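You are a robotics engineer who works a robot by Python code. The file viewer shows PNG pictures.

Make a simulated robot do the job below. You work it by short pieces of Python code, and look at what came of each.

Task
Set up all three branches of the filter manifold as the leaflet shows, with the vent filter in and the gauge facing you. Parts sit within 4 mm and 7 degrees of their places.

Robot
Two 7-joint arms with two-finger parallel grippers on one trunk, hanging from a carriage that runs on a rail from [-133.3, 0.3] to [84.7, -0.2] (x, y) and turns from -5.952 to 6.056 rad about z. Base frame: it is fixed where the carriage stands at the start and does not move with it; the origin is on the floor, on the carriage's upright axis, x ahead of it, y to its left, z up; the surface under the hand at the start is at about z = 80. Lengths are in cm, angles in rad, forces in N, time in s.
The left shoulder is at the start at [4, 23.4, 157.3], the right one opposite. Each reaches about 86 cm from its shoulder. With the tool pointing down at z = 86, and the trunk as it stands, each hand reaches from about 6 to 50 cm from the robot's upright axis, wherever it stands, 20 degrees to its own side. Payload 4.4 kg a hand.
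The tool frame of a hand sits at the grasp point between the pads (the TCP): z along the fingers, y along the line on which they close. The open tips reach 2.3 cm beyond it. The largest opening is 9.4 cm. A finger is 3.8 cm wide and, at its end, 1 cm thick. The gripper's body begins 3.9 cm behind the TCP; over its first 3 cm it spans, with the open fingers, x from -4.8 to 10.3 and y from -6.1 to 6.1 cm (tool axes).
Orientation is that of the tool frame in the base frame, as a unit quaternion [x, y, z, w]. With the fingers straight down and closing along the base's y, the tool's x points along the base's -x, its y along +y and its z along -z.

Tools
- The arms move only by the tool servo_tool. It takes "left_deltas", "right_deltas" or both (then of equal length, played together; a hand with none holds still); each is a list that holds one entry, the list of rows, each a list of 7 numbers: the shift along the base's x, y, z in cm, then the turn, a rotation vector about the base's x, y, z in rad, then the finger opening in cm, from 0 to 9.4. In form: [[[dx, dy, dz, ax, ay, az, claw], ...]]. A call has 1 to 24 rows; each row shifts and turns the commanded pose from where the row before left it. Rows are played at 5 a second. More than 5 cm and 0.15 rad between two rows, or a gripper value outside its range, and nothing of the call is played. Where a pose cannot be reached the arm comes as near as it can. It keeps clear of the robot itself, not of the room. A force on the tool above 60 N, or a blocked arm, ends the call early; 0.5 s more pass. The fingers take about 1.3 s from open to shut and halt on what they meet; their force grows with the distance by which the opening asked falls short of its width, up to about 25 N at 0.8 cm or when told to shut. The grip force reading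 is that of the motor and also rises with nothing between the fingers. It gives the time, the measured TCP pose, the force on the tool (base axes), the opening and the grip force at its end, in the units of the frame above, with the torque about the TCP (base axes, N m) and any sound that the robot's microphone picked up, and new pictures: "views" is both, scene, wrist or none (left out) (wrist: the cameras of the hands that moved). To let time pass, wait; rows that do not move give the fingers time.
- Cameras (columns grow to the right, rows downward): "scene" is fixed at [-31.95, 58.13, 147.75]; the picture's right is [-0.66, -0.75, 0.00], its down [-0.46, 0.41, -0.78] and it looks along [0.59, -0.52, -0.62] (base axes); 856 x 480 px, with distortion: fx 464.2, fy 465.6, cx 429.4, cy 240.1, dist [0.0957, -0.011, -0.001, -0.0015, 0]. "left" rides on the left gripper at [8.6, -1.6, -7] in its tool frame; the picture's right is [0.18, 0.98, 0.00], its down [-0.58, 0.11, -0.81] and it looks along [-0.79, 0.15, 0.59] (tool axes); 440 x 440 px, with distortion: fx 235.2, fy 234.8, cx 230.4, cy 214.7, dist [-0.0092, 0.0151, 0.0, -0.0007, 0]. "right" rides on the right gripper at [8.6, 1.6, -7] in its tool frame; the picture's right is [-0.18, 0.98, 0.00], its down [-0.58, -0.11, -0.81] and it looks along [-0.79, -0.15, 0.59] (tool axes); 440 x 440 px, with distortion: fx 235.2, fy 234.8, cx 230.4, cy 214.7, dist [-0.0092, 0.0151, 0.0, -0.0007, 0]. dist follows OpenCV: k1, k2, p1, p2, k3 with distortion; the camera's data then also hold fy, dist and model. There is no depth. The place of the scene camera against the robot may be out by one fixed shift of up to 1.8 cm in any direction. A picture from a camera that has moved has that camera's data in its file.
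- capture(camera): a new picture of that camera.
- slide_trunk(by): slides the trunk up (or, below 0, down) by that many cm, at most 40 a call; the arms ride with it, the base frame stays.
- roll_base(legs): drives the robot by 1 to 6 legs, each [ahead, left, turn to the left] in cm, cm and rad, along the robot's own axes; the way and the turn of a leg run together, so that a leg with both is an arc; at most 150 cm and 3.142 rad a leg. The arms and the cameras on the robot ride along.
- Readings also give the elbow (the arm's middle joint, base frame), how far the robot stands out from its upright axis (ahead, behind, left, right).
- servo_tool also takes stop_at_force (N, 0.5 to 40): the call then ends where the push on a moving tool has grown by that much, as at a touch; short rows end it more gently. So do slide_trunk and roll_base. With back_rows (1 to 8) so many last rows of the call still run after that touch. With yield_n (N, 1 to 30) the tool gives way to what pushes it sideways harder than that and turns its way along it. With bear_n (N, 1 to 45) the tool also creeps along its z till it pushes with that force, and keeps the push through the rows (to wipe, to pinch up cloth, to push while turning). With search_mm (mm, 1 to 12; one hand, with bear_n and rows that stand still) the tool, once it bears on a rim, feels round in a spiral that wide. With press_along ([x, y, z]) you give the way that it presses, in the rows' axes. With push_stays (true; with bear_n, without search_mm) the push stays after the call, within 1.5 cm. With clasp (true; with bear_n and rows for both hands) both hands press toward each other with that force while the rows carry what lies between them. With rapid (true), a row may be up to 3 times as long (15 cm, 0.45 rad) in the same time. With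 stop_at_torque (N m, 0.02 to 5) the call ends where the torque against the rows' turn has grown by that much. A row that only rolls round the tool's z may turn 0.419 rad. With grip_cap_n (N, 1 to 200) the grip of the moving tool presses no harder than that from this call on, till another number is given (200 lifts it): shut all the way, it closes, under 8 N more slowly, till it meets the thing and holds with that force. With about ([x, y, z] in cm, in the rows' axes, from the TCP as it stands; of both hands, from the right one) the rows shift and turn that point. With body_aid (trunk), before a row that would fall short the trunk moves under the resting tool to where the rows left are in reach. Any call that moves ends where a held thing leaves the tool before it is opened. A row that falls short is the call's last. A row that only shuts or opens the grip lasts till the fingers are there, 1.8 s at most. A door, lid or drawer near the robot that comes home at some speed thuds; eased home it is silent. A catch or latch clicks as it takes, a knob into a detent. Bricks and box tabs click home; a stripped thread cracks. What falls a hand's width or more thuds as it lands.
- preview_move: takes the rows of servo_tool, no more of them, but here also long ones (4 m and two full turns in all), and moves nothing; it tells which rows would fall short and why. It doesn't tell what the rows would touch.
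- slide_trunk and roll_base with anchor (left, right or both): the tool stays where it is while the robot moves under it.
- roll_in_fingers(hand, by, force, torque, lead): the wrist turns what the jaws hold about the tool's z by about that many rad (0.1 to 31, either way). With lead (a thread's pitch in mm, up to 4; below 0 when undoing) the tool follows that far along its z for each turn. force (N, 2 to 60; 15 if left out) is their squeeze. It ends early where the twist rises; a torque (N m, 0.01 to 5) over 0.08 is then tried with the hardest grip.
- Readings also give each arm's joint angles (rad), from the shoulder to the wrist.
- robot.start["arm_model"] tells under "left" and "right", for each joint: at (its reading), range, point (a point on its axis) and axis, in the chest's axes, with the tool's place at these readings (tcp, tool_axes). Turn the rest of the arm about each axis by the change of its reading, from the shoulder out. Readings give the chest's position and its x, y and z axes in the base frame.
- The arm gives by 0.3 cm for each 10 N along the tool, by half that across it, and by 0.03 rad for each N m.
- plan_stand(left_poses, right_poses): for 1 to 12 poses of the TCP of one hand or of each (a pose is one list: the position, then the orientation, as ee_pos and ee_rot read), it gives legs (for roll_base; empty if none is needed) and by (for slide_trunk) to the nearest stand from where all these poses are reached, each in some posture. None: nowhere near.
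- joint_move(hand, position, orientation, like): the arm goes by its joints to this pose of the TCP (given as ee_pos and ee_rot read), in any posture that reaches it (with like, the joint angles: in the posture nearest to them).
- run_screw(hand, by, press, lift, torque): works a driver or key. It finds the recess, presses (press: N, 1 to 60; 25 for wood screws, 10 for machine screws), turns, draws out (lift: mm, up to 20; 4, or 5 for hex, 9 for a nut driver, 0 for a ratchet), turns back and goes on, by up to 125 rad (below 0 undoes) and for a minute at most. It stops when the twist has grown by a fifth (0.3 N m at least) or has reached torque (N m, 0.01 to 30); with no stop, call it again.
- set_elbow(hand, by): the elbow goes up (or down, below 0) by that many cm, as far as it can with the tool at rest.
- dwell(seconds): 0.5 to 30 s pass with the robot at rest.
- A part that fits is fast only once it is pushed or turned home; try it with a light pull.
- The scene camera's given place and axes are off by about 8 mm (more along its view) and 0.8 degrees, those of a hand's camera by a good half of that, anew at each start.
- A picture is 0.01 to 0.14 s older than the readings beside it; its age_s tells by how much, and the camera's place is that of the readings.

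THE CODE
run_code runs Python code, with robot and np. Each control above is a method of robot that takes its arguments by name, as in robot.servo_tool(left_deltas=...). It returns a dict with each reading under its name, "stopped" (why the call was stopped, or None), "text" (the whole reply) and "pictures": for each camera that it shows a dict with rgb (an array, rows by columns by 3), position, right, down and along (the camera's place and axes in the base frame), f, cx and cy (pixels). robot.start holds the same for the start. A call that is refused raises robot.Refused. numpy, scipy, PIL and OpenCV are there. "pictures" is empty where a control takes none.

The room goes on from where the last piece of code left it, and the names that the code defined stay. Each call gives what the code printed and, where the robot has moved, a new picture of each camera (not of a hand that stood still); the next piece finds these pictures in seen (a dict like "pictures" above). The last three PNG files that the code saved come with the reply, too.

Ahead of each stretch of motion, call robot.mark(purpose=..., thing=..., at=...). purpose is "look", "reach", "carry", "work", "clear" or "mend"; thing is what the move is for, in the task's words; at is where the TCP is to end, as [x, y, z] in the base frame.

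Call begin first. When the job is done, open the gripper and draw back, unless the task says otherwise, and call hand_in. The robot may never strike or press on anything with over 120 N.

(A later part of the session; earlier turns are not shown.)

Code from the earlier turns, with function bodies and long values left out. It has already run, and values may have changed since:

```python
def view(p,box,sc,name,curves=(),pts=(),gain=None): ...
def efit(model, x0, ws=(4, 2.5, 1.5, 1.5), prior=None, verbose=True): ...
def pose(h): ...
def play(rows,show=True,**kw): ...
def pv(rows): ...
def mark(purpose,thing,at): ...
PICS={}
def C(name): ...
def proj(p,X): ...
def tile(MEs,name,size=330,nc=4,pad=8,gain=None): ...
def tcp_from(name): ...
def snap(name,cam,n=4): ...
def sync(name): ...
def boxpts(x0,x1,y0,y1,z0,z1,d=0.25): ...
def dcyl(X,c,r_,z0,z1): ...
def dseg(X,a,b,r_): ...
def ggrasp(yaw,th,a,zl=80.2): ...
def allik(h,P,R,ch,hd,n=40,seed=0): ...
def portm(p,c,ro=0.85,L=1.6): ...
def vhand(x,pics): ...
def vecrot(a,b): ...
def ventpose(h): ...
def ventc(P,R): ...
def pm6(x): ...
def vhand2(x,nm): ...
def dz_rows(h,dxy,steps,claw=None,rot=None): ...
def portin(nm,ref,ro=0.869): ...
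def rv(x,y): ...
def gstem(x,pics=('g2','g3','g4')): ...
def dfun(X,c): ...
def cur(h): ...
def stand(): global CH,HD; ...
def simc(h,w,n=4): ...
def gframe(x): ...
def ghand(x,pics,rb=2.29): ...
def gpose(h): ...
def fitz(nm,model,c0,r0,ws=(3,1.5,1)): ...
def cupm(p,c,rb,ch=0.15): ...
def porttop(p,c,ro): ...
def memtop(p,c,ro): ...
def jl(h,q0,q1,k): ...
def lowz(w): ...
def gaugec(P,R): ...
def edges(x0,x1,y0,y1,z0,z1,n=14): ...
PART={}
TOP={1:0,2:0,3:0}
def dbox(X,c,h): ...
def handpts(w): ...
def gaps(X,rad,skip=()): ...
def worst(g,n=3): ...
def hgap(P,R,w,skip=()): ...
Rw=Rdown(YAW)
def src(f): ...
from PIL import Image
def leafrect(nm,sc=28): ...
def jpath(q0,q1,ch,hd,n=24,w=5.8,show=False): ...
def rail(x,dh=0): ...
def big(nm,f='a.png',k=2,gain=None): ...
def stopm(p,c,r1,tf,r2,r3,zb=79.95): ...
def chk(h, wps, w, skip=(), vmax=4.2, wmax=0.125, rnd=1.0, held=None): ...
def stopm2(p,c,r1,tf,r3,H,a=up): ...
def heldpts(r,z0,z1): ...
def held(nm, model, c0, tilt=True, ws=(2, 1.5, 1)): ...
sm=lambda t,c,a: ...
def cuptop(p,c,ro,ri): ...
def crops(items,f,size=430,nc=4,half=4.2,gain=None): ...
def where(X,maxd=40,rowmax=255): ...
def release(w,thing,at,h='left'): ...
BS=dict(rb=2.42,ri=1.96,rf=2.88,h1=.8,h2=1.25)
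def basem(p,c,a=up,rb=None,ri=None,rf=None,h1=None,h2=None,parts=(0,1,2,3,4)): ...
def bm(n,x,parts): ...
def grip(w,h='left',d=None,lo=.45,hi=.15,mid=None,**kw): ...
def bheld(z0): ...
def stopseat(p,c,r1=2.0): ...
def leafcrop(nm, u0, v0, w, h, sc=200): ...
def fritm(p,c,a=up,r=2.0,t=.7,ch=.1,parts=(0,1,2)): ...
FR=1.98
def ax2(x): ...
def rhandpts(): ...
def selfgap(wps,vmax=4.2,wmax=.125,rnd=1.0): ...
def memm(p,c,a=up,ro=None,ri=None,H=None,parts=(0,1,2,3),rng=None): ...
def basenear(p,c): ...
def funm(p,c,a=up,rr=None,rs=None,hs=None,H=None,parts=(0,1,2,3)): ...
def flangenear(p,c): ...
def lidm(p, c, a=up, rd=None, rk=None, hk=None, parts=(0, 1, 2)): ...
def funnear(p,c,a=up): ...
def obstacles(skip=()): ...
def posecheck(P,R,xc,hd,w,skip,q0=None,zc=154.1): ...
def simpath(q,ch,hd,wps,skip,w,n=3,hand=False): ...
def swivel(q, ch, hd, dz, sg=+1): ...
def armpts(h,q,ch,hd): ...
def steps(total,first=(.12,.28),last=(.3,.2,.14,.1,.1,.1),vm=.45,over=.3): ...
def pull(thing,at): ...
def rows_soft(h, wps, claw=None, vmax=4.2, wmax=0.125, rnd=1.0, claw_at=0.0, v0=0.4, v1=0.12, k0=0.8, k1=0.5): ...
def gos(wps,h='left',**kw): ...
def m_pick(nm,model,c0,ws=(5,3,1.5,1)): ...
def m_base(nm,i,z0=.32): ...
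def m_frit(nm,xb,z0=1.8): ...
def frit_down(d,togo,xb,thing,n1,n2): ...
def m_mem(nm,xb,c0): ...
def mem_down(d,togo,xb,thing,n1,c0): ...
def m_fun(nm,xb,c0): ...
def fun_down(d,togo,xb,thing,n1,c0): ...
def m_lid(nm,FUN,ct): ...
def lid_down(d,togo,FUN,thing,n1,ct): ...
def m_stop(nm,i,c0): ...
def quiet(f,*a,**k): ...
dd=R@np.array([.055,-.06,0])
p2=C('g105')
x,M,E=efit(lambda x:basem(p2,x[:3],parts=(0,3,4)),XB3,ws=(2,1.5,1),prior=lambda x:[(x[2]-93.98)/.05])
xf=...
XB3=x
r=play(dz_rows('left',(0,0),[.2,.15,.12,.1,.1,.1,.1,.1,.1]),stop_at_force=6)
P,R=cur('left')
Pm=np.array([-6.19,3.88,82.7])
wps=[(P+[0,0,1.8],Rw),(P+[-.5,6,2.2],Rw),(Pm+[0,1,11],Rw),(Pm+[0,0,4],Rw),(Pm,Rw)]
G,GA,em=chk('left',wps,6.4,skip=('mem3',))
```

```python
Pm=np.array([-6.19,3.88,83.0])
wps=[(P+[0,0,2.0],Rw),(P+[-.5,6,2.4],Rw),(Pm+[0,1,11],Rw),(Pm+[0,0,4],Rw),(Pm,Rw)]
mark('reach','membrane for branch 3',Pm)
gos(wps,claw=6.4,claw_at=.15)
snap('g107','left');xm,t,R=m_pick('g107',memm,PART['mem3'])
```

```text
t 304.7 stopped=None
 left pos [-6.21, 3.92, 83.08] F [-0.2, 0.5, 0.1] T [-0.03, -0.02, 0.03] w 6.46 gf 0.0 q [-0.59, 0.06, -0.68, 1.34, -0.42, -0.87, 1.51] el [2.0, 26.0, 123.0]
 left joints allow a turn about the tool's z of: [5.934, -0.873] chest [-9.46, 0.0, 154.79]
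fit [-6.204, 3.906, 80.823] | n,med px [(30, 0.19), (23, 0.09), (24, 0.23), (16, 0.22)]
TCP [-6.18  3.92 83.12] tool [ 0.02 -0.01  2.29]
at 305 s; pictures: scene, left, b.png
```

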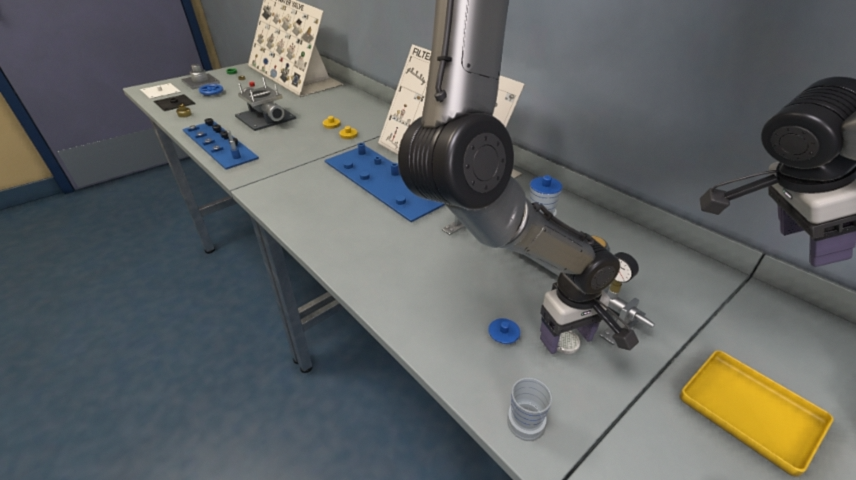

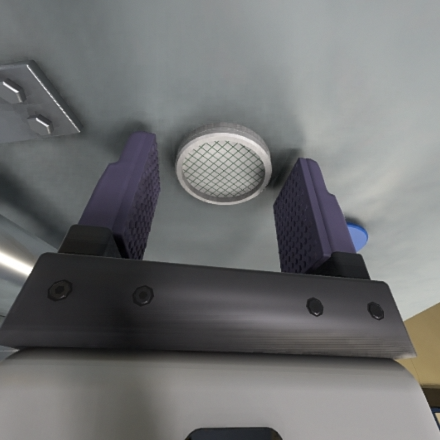

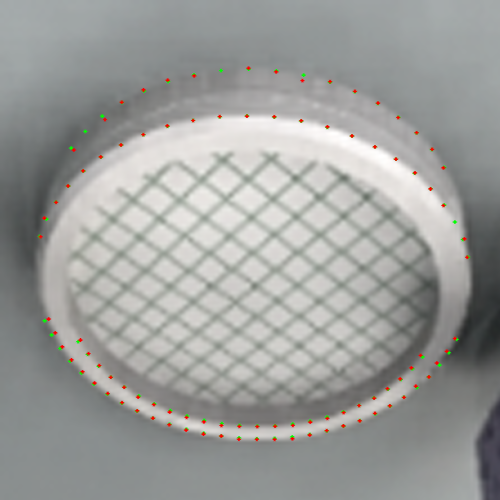

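```python
d=R@(t-np.array([0,0,1.77]));print(d)
mark('reach','membrane for branch 3',tcp_from('g107')[0]+d)
r=play({'left':[[float(d[0]),float(d[1]),float(d[2]*.65),0,0,0,6.4],[0,0,float(d[2]*.35),0,0,0,6.1],[0,0,0,0,0,0,0.0]]},grip_cap_n=12)
snap('g108','left');cM,aM,M1,E1=held('g108',lambda t,c,a:memm(t,c,a,parts=(0,2,3)),[0,0,1.77],ws=(3,2,1.5,1));tile([(M1,E1)],'b.png',size=500,gain=.9)
```

```text
[-0.02 -0.01 -0.52]
t 306.8 stopped=None
 left pos [-6.24, 3.75, 82.53] F [0.0, 0.0, -0.3] T [0.0, 0.01, 0.02] w 4.83 gf 11.9 q [-0.58, 0.06, -0.68, 1.32, -0.42, -0.86, 1.52] el [2.0, 25.0, 122.0]
 left joints allow a turn about the tool's z of: [5.934, -0.873] chest [-9.46, -0.01, 154.79]
fit [0.025, 0.026, 1.853, 0.015, 0.003] | n,med px [(22, 0.12), (21, 0.14), (15, 0.16)]
at 307 s; pictures: scene, left, b.png
```

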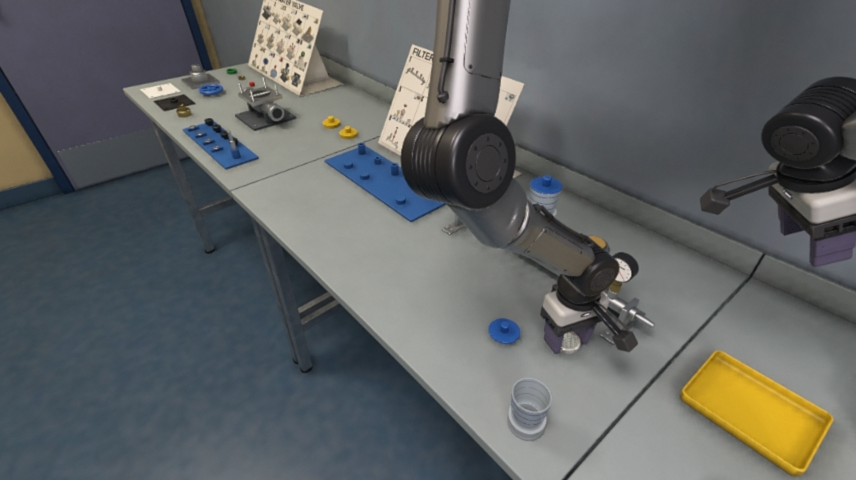

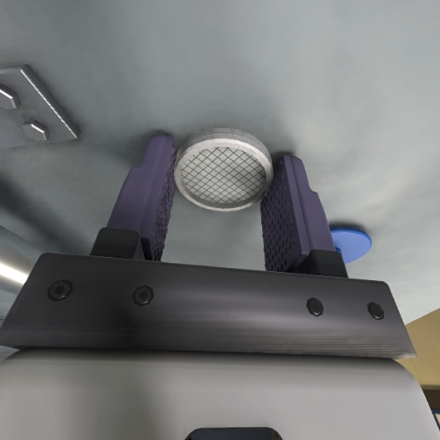

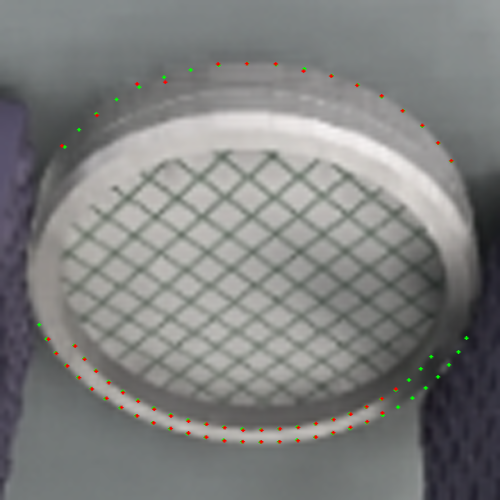

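```python
PART.pop('mem3',None)
P,R=cur('left')
XB3=np.array([-1.29,-7.56,93.98])
Ph=np.r_[XB3[:2],97.45]
wps=[(P+[0,0,4],Rw),(P+[1,.5,13],Rw),(Ph+[-.5,6,1.8],Rw),(Ph+[0,1.5,1.6],Rw),(Ph+[0,0,1.0],Rw),(Ph,Rw)]
G,GA,em=chk('left',wps,4.9,held=heldpts(2.46,1.8,2.65));print(worst(G,8));print(selfgap(wps))
ok=pv({'left':rows_soft('left',wps)})
if ok and G['gauge']>1.0 and G['branch3']>.3:
    mark('carry','membrane for branch 3',Ph)
    gos(wps)
    snap('g109','left');d,togo=m_mem('g109',XB3,[0,0,1.8])
```

```text
hand: branch3 0.5 gauge 1.1 branch2 4.0 lid3 4.1 | arm: branch3 5.2 gauge 5.8 | q [-0.55  0.03 -0.68  1.87 -0.32 -1.41  1.28] marg 0.40 err 0.00 rows 7
branch3 0.5 gauge 1.1 branch2 4.0 lid3 4.1 cup3 4.3 brackets 4.5 tube 4.8 neck3 5.8
[ 7.2  4.3 10.9]
preview: every row is in reach
t 309.3 stopped=None
 left pos [-1.29, -7.56, 97.43] F [0.0, 0.7, -0.1] T [0.0, 0.03, 0.02] w 4.83 gf 11.9 q [-0.55, 0.03, -0.68, 1.87, -0.32, -1.41, 1.28] el [2.0, 24.0, 122.0]
 left joints allow a turn about the tool's z of: [6.109, -0.524] chest [-9.46, -0.01, 154.8]
fit [0.056, 0.002, 1.831, 0.014, -0.008] | n,med px [(21, 0.11), (21, 0.12), (18, 0.13)]
fit [-1.284, -7.563, 93.977] | n,med px [(15, 0.07), (17, 0.12), (20, 0.18)]
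TCP [-1.25 -7.5  97.41] ring bottom [-1.29 -7.48 94.78] d [ 0.01 -0.08] tilt [-0.9  -0.09] to go 0.80
at 309 s; pictures: scene, left, b.png
```

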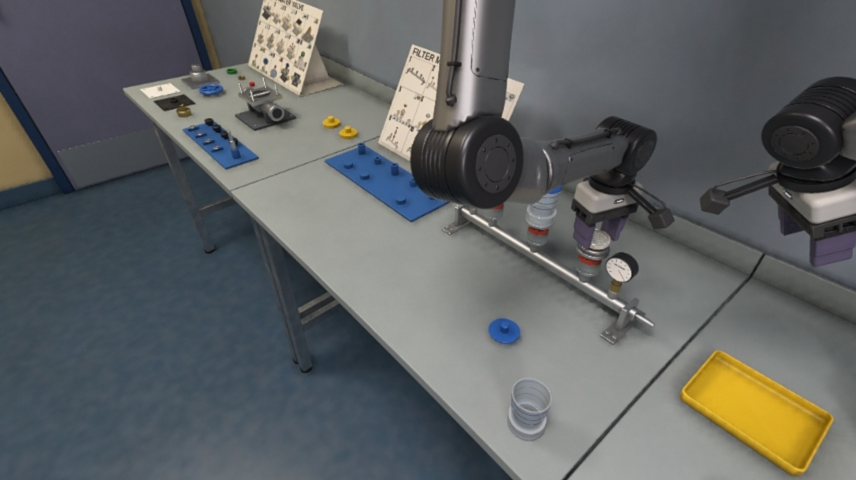

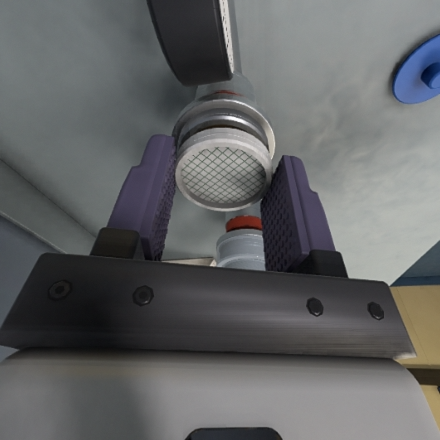

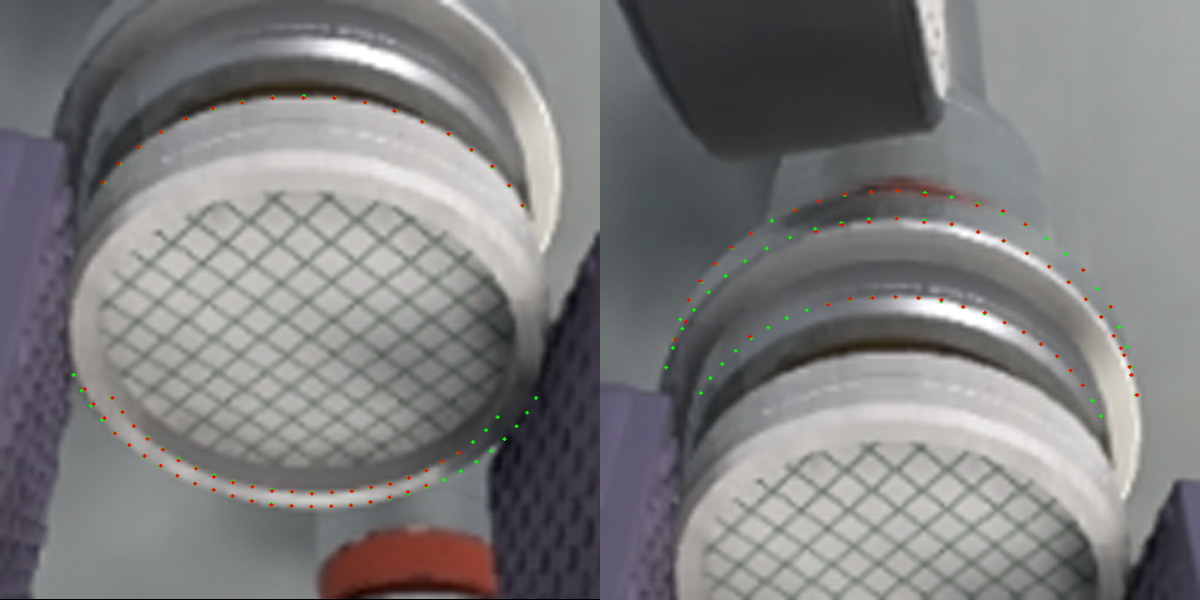

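```python
mem_down(d,togo,XB3,'membrane for branch 3','g110',[0.03,0,1.82])
```

```text
t 311.0 stopped=stopped in row 6 (left hand): the force on the tool changed by as much as was asked; the commanded pose now lies on the row's line, as far along as the tool got
 left pos [-1.43, -7.51, 96.7] F [0.8, 0.5, 0.5] T [-0.03, -0.01, 0.02] w 4.83 gf 11.6 q [-0.55, 0.03, -0.68, 1.84, -0.31, -1.39, 1.28] el [2.0, 24.0, 121.0]
 left joints allow a turn about the tool's z of: [6.109, -0.524]
 stopped in row 6 (left hand): the force on the tool changed by as much as was asked; the commanded pose now lies on the row's line, as far along as the tool got chest [-9.46, -0.01, 154.8]
fit [0.023, 0.015, 1.888, 0.033, -0.002] | n,med px [(22, 0.17), (21, 0.21), (18, 0.08)]
fit [-1.328, -7.56, 93.986] | n,med px [(17, 0.07), (17, 0.21)]
base in tool [-0.06 -0.02  2.65] ring bottom [-0.    0.02  2.69]
at 311 s; pictures: scene, left, a.png
```

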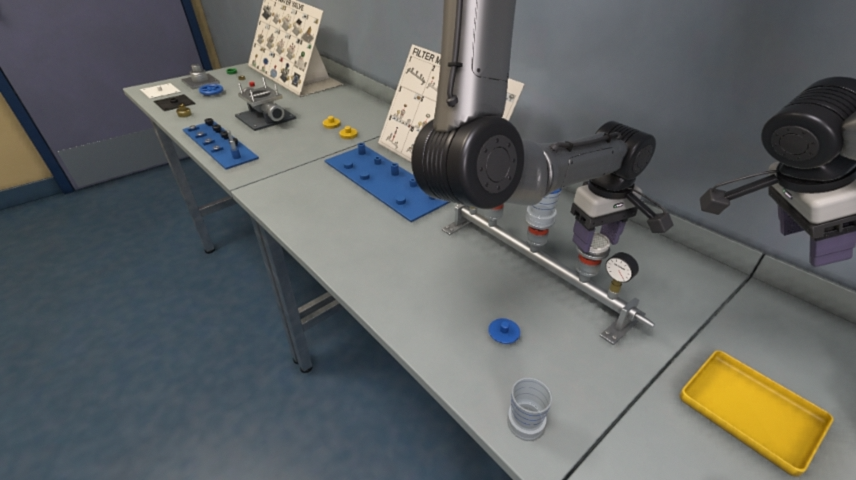

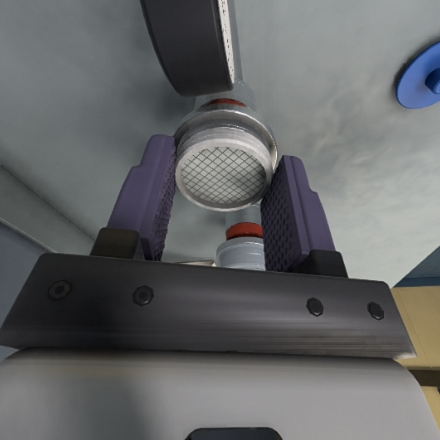

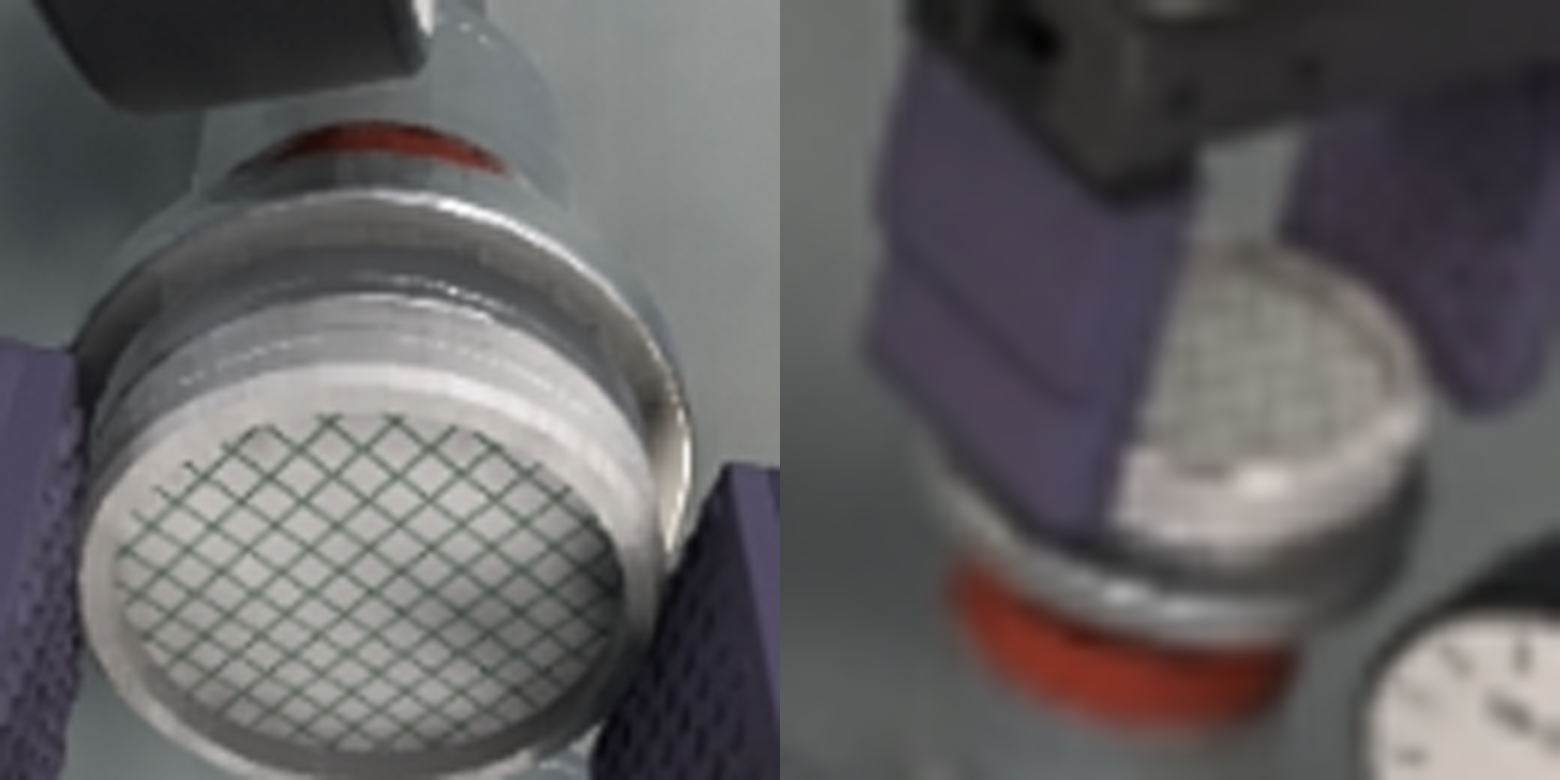

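```python
P,R=cur('left')
release(6.2,'membrane for branch 3',P)
snap('g111','left');p=C('g111')
x,M,E=efit(lambda x:basenear(p,x[:3])[1:],XB3,ws=(2,1.5,1),prior=lambda x:[(x[2]-93.98)/.04])
xm,M2,E2=efit(lambda x:memm(p,x[:3],ax2(x[3:])),np.r_[x[:2],94.78,0,0],ws=(3,2,1.5,1),prior=lambda x:[x[3]/.05,x[4]/.05])
print('ring top rel. base',xm[:3]-x,np.degrees(xm[3:]));view(p,(162,78,292,218),6,'a.png');TOP[3]=94.8
P,R=cur('left');Pf=np.array([-11.42,21.39,87.9])
wps=[(P+[0,0,2.2],Rw),(P+[-1,6,2.8],Rw),(Pf+[0,-2,7],Rw),(Pf+[0,0,3.5],Rw),(Pf,Rw)]
G,GA,em=chk('left',wps,8.0,skip=('fun3',));print(worst(G,8));print(selfgap(wps));pv({'left':rows_soft('left',wps,claw=8.0,claw_at=.3)})
```

```text
fit [-1.328, -7.572, 93.986] | n,med px [(18, 0.09), (17, 0.2)]
fit [-1.418, -7.466, 94.831, -0.007, -0.001] | n,med px [(25, 0.13), (23, 0.17), (24, 0.25), (18, 0.17)]
ring top rel. base [-0.09  0.11  0.84] [-0.41 -0.07]
hand: branch3 1.0 gauge 1.7 branch2 3.9 cup3 4.3 | arm: branch2 9.7 knob2 10.0 | q [-0.92  0.2  -0.7   1.43 -0.71 -0.7   1.79] marg 0.14 err 0.00 rows 9
branch3 1.0 gauge 1.7 branch2 3.9 cup3 4.3 knob2 6.1 neck3 7.9 cup2 8.3 tube 9.6
[ 7.7  3.9 10.3]
preview: every row is in reach
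at 312 s; pictures: scene, left, a.png
```

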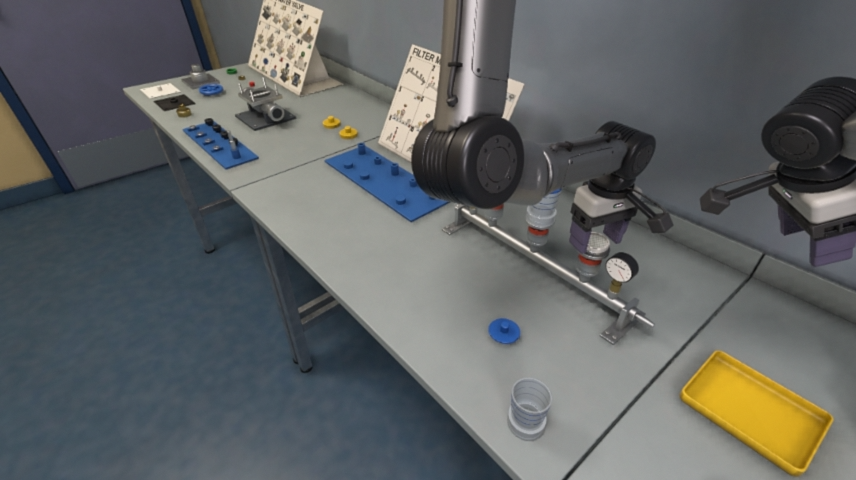

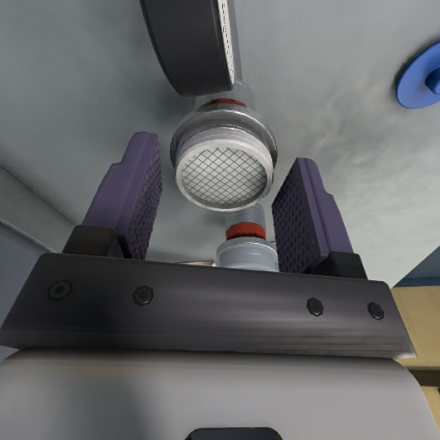

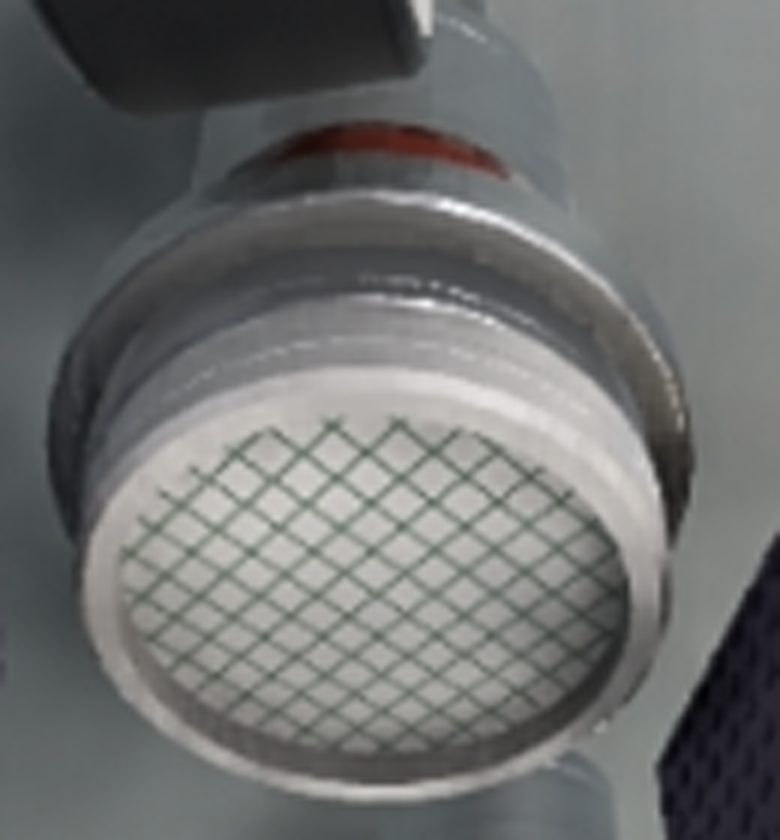

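```python
print(BS)
ims=[]
for k in PICS:
    if k[0]!='g': continue
    try: P_,R_=tcp_from(k)
    except Exception: continue
    if 96.2<P_[2]<97.1 and abs(P_[1]+7.7)<.8 and int(''.join(c for c in k if c.isdigit()) or 0)>34:
        print(k,P_)
```

```text
{'rb': 2.494, 'ri': 2.04, 'rf': 2.86, 'h1': 0.94, 'h2': 1.5}
g39 [23.11 -8.37 96.53]
g40 [23.11 -8.37 96.54]
g57 [10.6  -7.59 96.82]
g62 [10.83 -7.64 97.07]
g63 [10.66 -7.68 96.33]
g64 [10.67 -7.58 96.3 ]
g69 [11.26 -8.27 96.63]
g70 [11.26 -8.24 96.59]
g95 [-1.25 -7.66 96.87]
g96 [-1.27 -7.6  96.81]
g97 [-1.34 -7.62 96.87]
g98 [-1.27 -7.63 96.79]
g103 [-1.39 -7.62 97.03]
g104 [-1.22 -7.5  96.29]
g105 [-1.34 -7.53 96.29]
g106 [-1.36 -7.6  96.59]
g110 [-1.38 -7.51 96.64]
g111 [-1.38 -7.51 96.63]
at 312 s; pictures: none, as the robot has not moved
```

```python
ims=[]
for k,xb in[('g40',[22.7,-7.63,93.98]),('g70',[10.75,-7.65,93.98]),('g111',XB3)]:
    p=C(k)
    x,M,E=efit(lambda x:basenear(p,x[:3])[1:],xb,ws=(3,2,1.5,1),prior=lambda x:[(x[2]-93.98)/.04])
    xm,M2,E2=efit(lambda x:memm(p,x[:3],ax2(x[3:])),np.r_[x[:2],94.78,0,0],ws=(3,2,1.5,1),prior=lambda x_:[x_[3]/.05,x_[4]/.05,(x_[2]-x[2]-.8)/.02])
    print(k,'ring top rel. base',xm[:3]-x,np.degrees(xm[3:]))
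    uv=proj(p,x);ims.append(view(p,(round(uv[0])-62,round(uv[1])-62,round(uv[0])+62,round(uv[1])+62),4,None))
Image.fromarray(np.hstack(ims)).save('a.png')
```

```text
fit [22.692, -7.666, 93.992] | n,med px [(19, 0.18), (15, 0.29)]
fit [22.607, -7.606, 94.808, -0.001, 0.005] | n,med px [(30, 0.15), (23, 0.2), (24, 0.26), (18, 0.27)]
g40 ring top rel. base [-0.09  0.06  0.82] [-0.08  0.27]
fit [10.658, -7.621, 94.078] | n,med px [(20, 0.09), (16, 0.14)]
fit [10.731, -7.616, 94.76, -0.003, 0.005] | n,med px [(30, 0.2), (23, 0.17), (24, 0.25), (17, 0.13)]
g70 ring top rel. base [0.07 0.01 0.68] [-0.19  0.27]
fit [-1.175, -7.562, 93.733] | n,med px [(25, 0.17), (19, 0.47)]
fit [-0.953, -7.62, 94.498, 0.001, -0.021] | n,med px [(27, 0.11), (10, 0.25), (24, 0.09), (16, 0.54)]
g111 ring top rel. base [ 0.22 -0.06  0.77] [ 0.08 -1.19]
at 312 s; pictures: a.png
```

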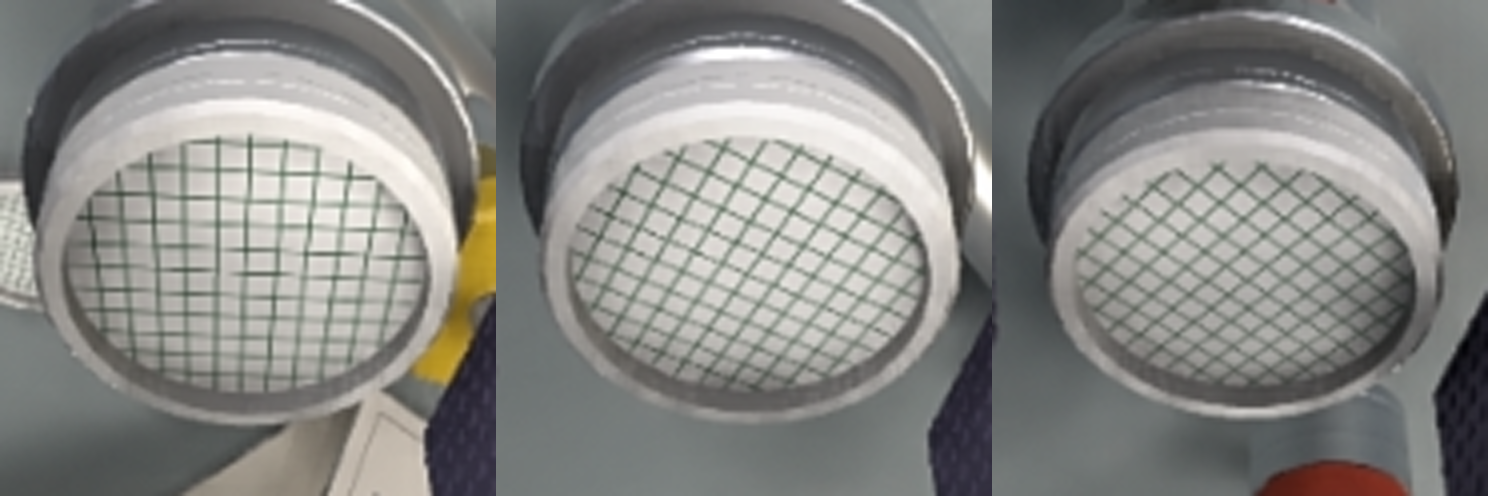

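```python
P,R=cur('left');Pf=np.array([-11.42,21.39,87.9])
wps=[(P+[0,0,2.2],Rw),(P+[-1,6,2.8],Rw),(Pf+[0,-2,7],Rw),(Pf+[0,0,3.5],Rw),(Pf,Rw)]
mark('reach','funnel for branch 3',Pf)
gos(wps,claw=8.0,claw_at=.3)
snap('g112','left');xu,t,R=m_pick('g112',lambda p,c:funm(p,c,parts=(0,1,2)),PART['fun3'])
```

```text
t 314.6 stopped=None
 left pos [-11.44, 21.3, 87.9] F [1.0, -0.7, 0.1] T [0.04, 0.0, 0.02] w 8.04 gf 0.0 q [-0.92, 0.2, -0.69, 1.43, -0.71, -0.69, 1.78] el [0.0, 36.0, 131.0]
 left joints allow a turn about the tool's z of: [6.109, -1.571] chest [-9.36, 0.07, 154.85]
fit [-11.407, 21.432, 87.36] | n,med px [(23, 0.2), (24, 0.16), (30, 0.13)]
TCP [-11.4   21.33  87.88] tool [0.04 0.09 0.52]
at 315 s; pictures: scene, left, b.png
```

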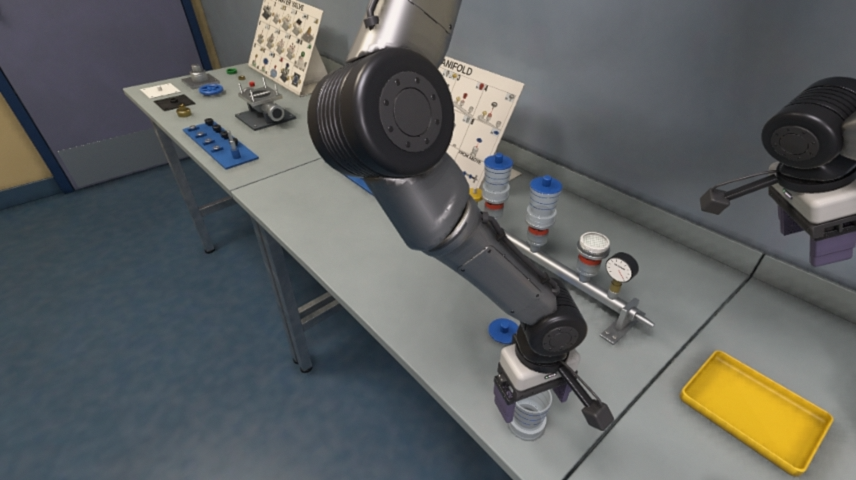

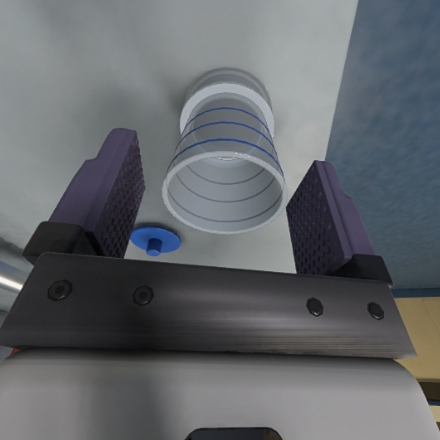

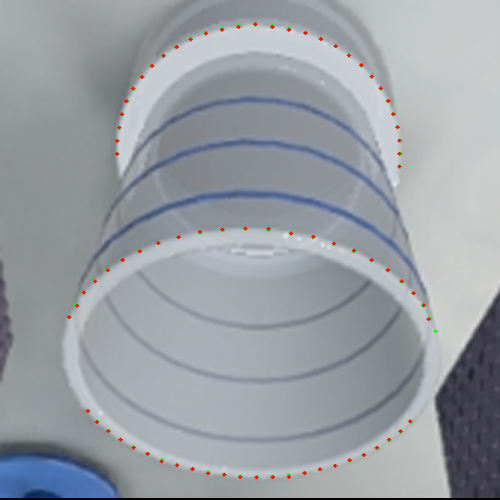

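```python
d=R@(t-np.array([0,0,.2]));print(d)
mark('reach','funnel for branch 3',tcp_from('g112')[0]+d)
ok=grip(5.75,d=d,grip_cap_n=200)
snap('g113','left');cU,aU,M1,E1=held('g113',lambda t,c,a:funm(t,c,a,parts=(0,1,2)),[0,0,.2],ws=(3,2,1.5,1));tile([(M1,E1)],'b.png',size=500)
P,R=cur('left');PART.pop('fun3',None)
Ph=np.r_[XB3[:2],103.05]
wps=[(P+[0,0,5],Rw),(P+[3,-6,14],Rw),(Ph+[-1,8,2.2],Rw),(Ph+[0,2,1.8],Rw),(Ph+[0,0,1.1],Rw),(Ph,Rw)]
G,GA,em=chk('left',wps,5.75,held=heldpts(2.9,.2,7.65));print(worst(G,8));print(selfgap(wps));pv({'left':rows_soft('left',wps)})
```

```text
[-0.01  0.1  -0.32]
t 316.0 stopped=None
 left pos [-11.41, 21.28, 87.61] F [-0.4, 0.2, 0.0] T [0.01, 0.01, 0.0] w 5.67 gf 24.3 q [-0.92, 0.19, -0.69, 1.41, -0.7, -0.7, 1.78] el [0.0, 36.0, 130.0]
 left joints allow a turn about the tool's z of: [6.109, -1.571] chest [-9.36, 0.08, 154.85]
grip ok True
fit [-0.04, 0.01, 0.161, 0.001, -0.0] | n,med px [(16, 0.12), (21, 0.14), (30, 0.1)]
hand: branch3 0.6 gauge 0.9 cup3 5.0 branch2 6.1 | arm: knob2 14.8 branch2 15.1 | q [-0.61 -0.   -0.68  2.05 -0.37 -1.55  1.21] marg 0.08 err 0.00 rows 10
branch3 0.6 gauge 0.9 cup3 5.0 branch2 6.1 knob2 7.8 cup2 8.5 neck3 8.6 tube 10.2
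[10.1  1.7  9.2]
preview: every row is in reach
at 316 s; pictures: scene, left, b.png
```

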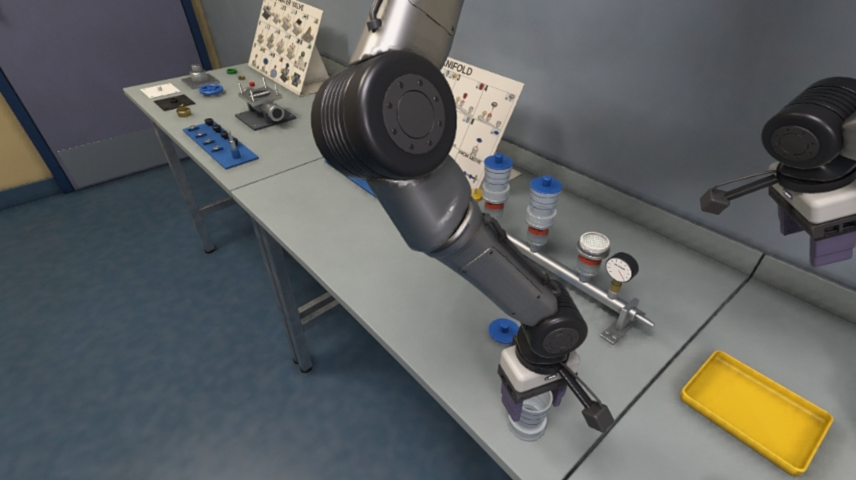

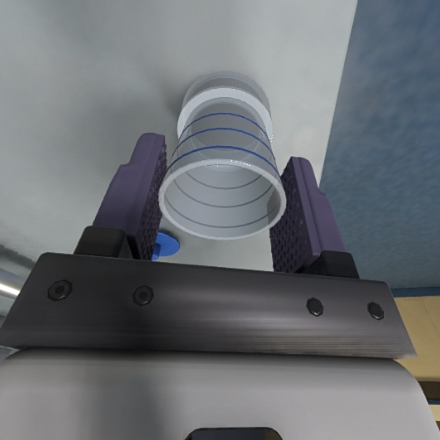

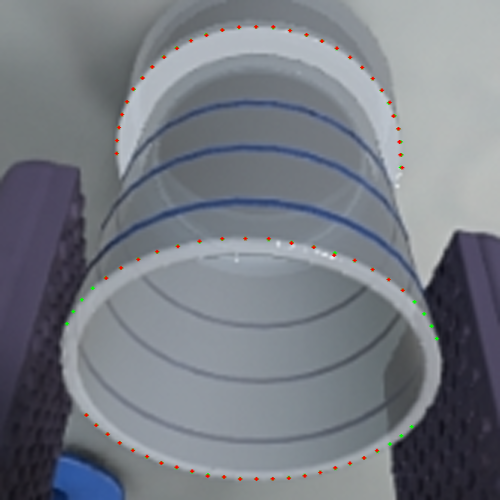

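```python
XR,pr=rhandpts()
from scipy.spatial import cKDTree
T=cKDTree(XR);Hh=handpts(6)
for z in(100.8,103.05,104.2,104.9,106):
  for dy in(0,2):
    X=np.r_[XB3[0],XB3[1]+dy,z]+Hh@Rw.T;dd,ii=T.query(X);j=dd.argmin();print(z,dy,round(dd[j],1),X[j],Hh[j],XR[ii[j]])
Pr,Rr=pose('right');print('right cam',Pr+Rr@[8.6,1.6,-7],'left cam',np.r_[XB3[:2],104.2]+Rw@[8.6,-1.6,-7])
snap('s30','scene');q=C('s30');P,R=pose('left')
view(q,(480,60,856,460),3,'a.png',[XR,P+Hh@R.T,np.r_[XB3[:2],104.2]+Hh@Rw.T])
```

```text
100.8 0 4.0 [-12.08  -4.25 108.99] [11.28 -0.58 -8.19] [-15.04  -3.5  111.52]
100.8 2 3.7 [-12.04  -3.77 109.4 ] [10.71 -2.   -8.6 ] [-15.04  -3.5  111.52]
103.05 0 2.7 [-12.67  -4.15 110.44] [11.86 -0.69 -7.39] [-15.04  -3.5  111.52]
103.05 2 2.4 [-12.91  -3.63 110.44] [11.58 -2.16 -7.39] [-15.04  -3.5  111.52]
104.2 0 2.5 [-12.67  -4.15 111.59] [11.86 -0.69 -7.39] [-15.04  -3.5  111.52]
104.2 2 2.1 [-12.91  -3.63 111.59] [11.58 -2.16 -7.39] [-15.04  -3.5  111.52]
104.9 0 2.6 [-12.67  -4.15 112.29] [11.86 -0.69 -7.39] [-15.14  -3.53 112.01]
104.9 2 2.2 [-13.    -4.12 112.29] [11.49 -2.65 -7.39] [-15.14  -3.53 112.01]
106 0 2.8 [-12.67  -4.15 113.39] [11.86 -0.69 -7.39] [-15.35  -3.6  112.98]
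106 2 2.4 [-13.    -4.12 113.39] [11.49 -2.65 -7.39] [-15.35  -3.6  112.98]
right cam [-18.24  -3.96 112.39] left cam [ -9.92  -6.12 111.2 ]
at 316 s; pictures: a.png
```

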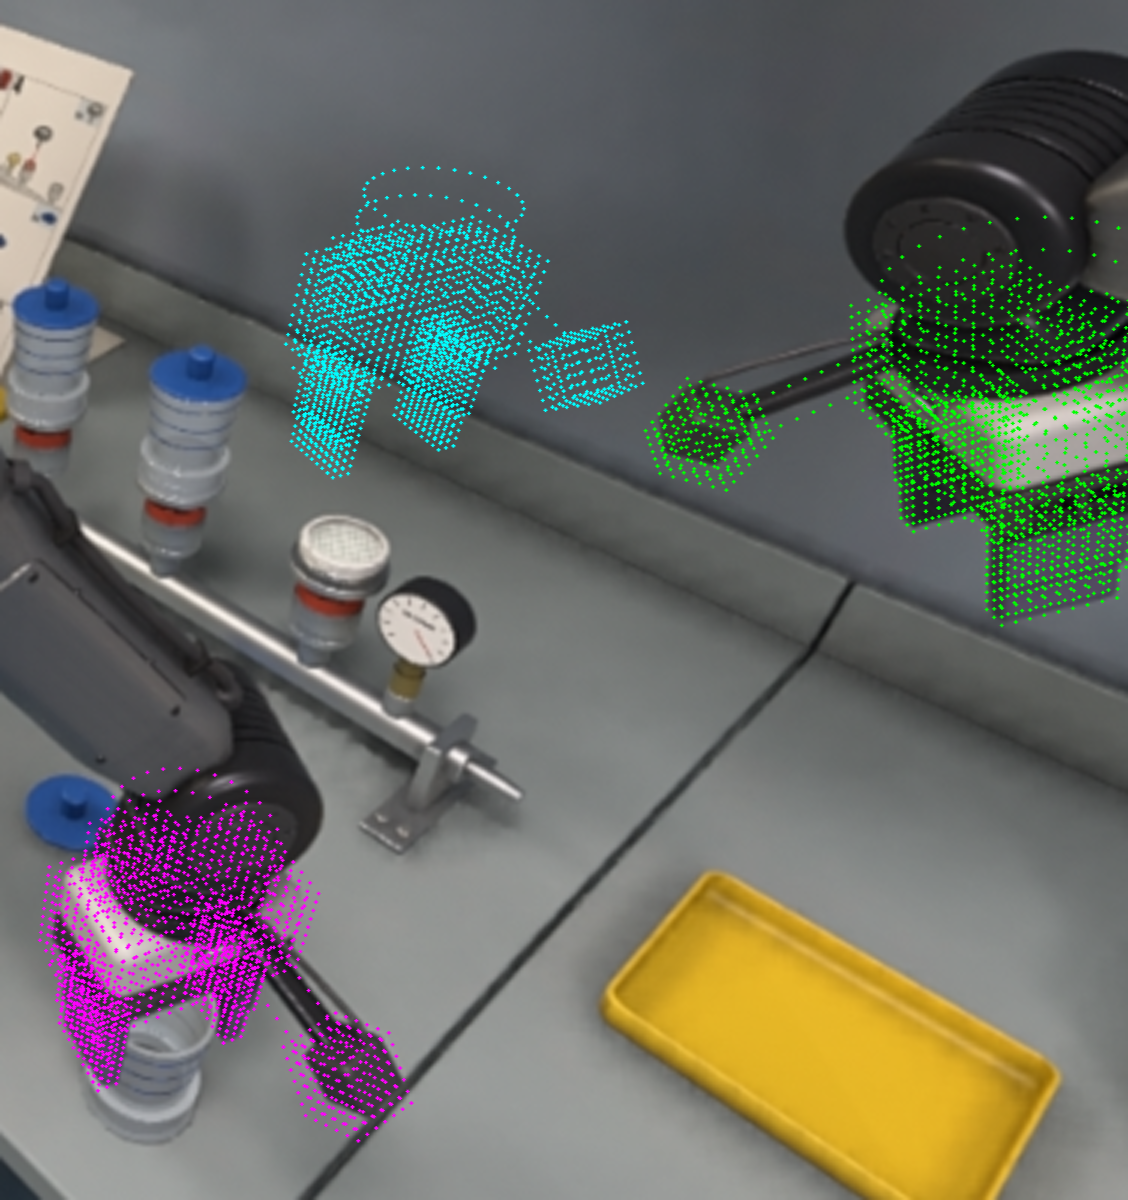

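```python
P,R=cur('left')
Ph=np.r_[XB3[:2]+[-.04,.02],103.05]
wps=[(P+[0,0,5],Rw),(P+[6,-6,14],Rw),(Ph+[1,8,2.2],Rw),(Ph+[.4,2,1.8],Rw),(Ph+[0,0,1.1],Rw),(Ph,Rw)]
G,GA,em=chk('left',wps,5.75,held=heldpts(2.9,.2,7.65));print(worst(G,8));sg=selfgap(wps);print(sg);ok=pv({'left':rows_soft('left',wps)})
if ok and sg[1]>2 and G['gauge']>.8:
    mark('carry','funnel for branch 3',Ph)
    gos(wps)
    snap('g114','left');d,togo=m_fun('g114',XB3,[-.03,0,.17])
```

```text
hand: branch3 0.6 gauge 0.9 cup3 5.0 branch2 6.0 | arm: knob2 14.8 branch2 15.2 | q [-0.59  0.02 -0.71  2.05 -0.35 -1.56  1.24] marg 0.10 err 0.00 rows 10
branch3 0.6 gauge 0.9 cup3 5.0 branch2 6.0 knob2 7.9 cup2 8.6 neck3 8.6 tube 10.2
[10.4  2.4  9.7]
preview: every row is in reach
t 319.3 stopped=None
 left pos [-1.42, -7.44, 103.06] F [-0.1, 0.0, -0.5] T [0.02, -0.01, 0.03] w 5.67 gf 25.2 q [-0.52, 0.11, -0.79, 2.05, -0.29, -1.6, 1.36] el [4.0, 25.0, 121.0]
 left joints allow a turn about the tool's z of: [6.283, -0.873] chest [-9.39, -0.05, 154.92]
fit [-0.023, 0.013, 0.139, 0.003, -0.001] | n,med px [(16, 0.09), (20, 0.19), (30, 0.11)]
fit [-1.334, -7.627, 93.995] | n,med px [(26, 0.23), (17, 0.25)]
TCP [ -1.36  -7.47 103.16] skirt bottom [-1.34 -7.5  95.63] d [ 0.01 -0.12] tilt [0.03 0.29] to go 2.38
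at 319 s; pictures: scene, left, b.png
```

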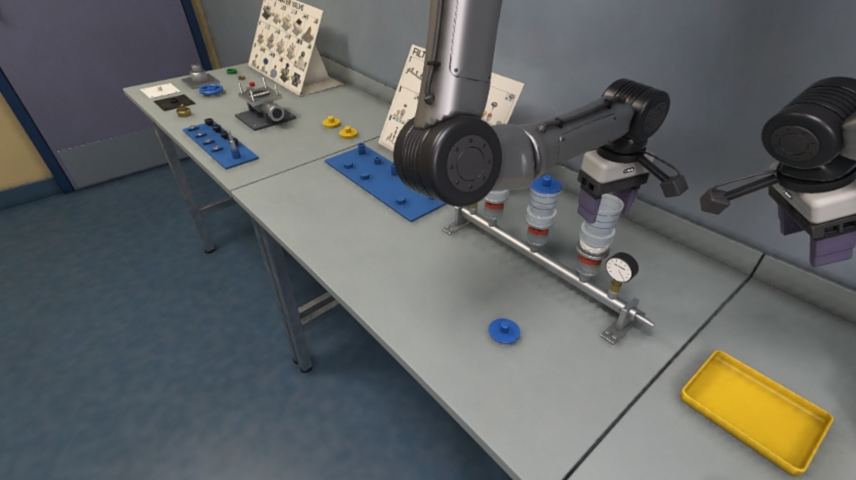

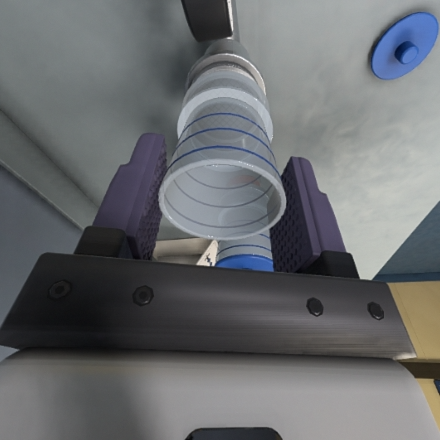

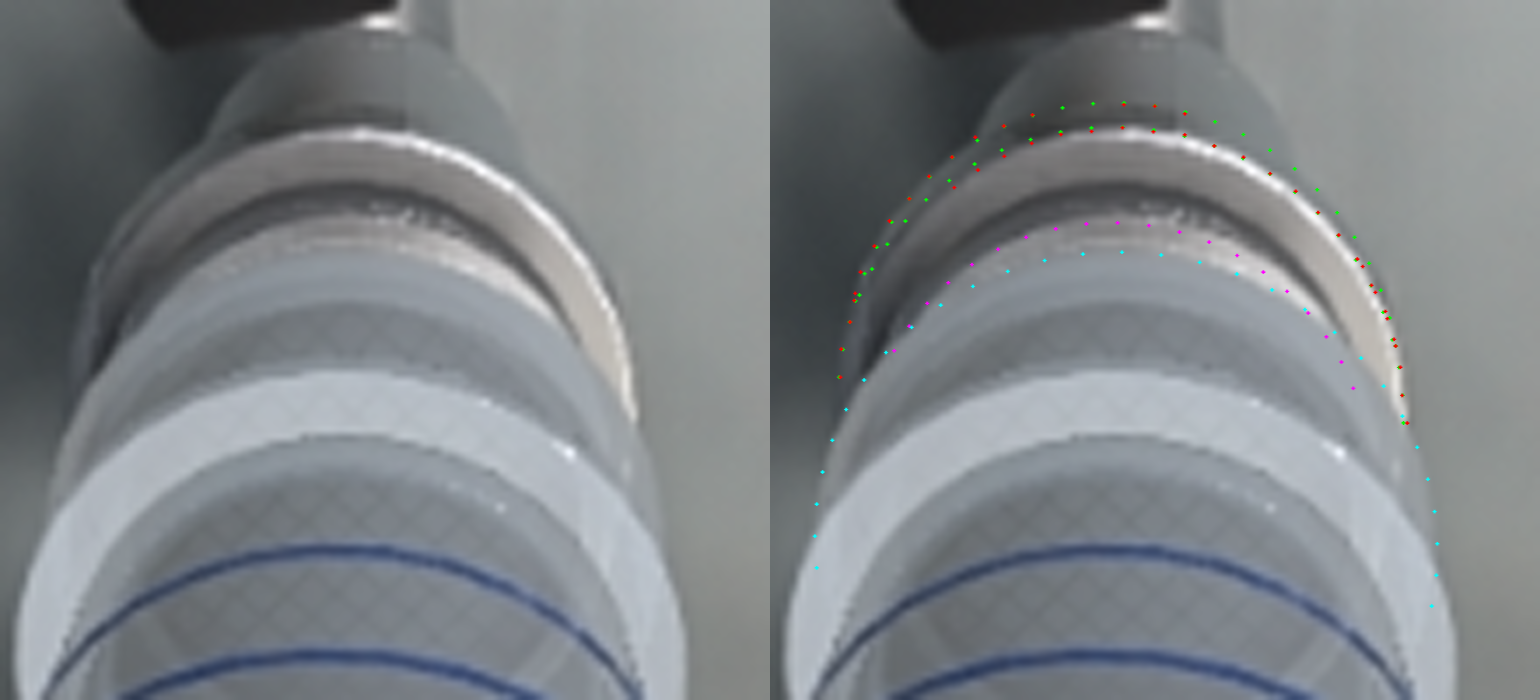

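```python
r=fun_down(np.array([-.01,-.09]),togo,XB3,'funnel for branch 3','g115',[-.03,0,.15])
print([l for l in r['text'].split('\n') if 'sound' in l or 'heard' in l or 'snap' in l])
```

```text
t 322.9 stopped=stopped in row 16 (left hand): the force on the tool changed by as much as was asked; the commanded pose now lies on the row's line, as far along as the tool got
 left pos [-1.27, -7.5, 100.81] F [0.5, 0.8, 0.1] T [0.04, 0.0, 0.0] w 5.67 gf 25.1 q [-0.5, 0.11, -0.79, 1.98, -0.27, -1.54, 1.38] el [5.0, 24.0, 121.0]
 left joints allow a turn about the tool's z of: [6.109, -0.873]
 heard: snap
 stopped in row 16 (left hand): the force on the tool changed by as much as was asked; the commanded pose now lies on the row's line, as far along as the tool got chest [-9.38, -0.05, 154.97]
fit [-0.035, 0.013, 0.156, 0.001, -0.001] | n,med px [(16, 0.14), (21, 0.16), (30, 0.09)]
skirt bottom [-1.34 -7.53 93.24] [0.14 0.15]
['heard: snap']
at 323 s; pictures: scene, left, a.png
```

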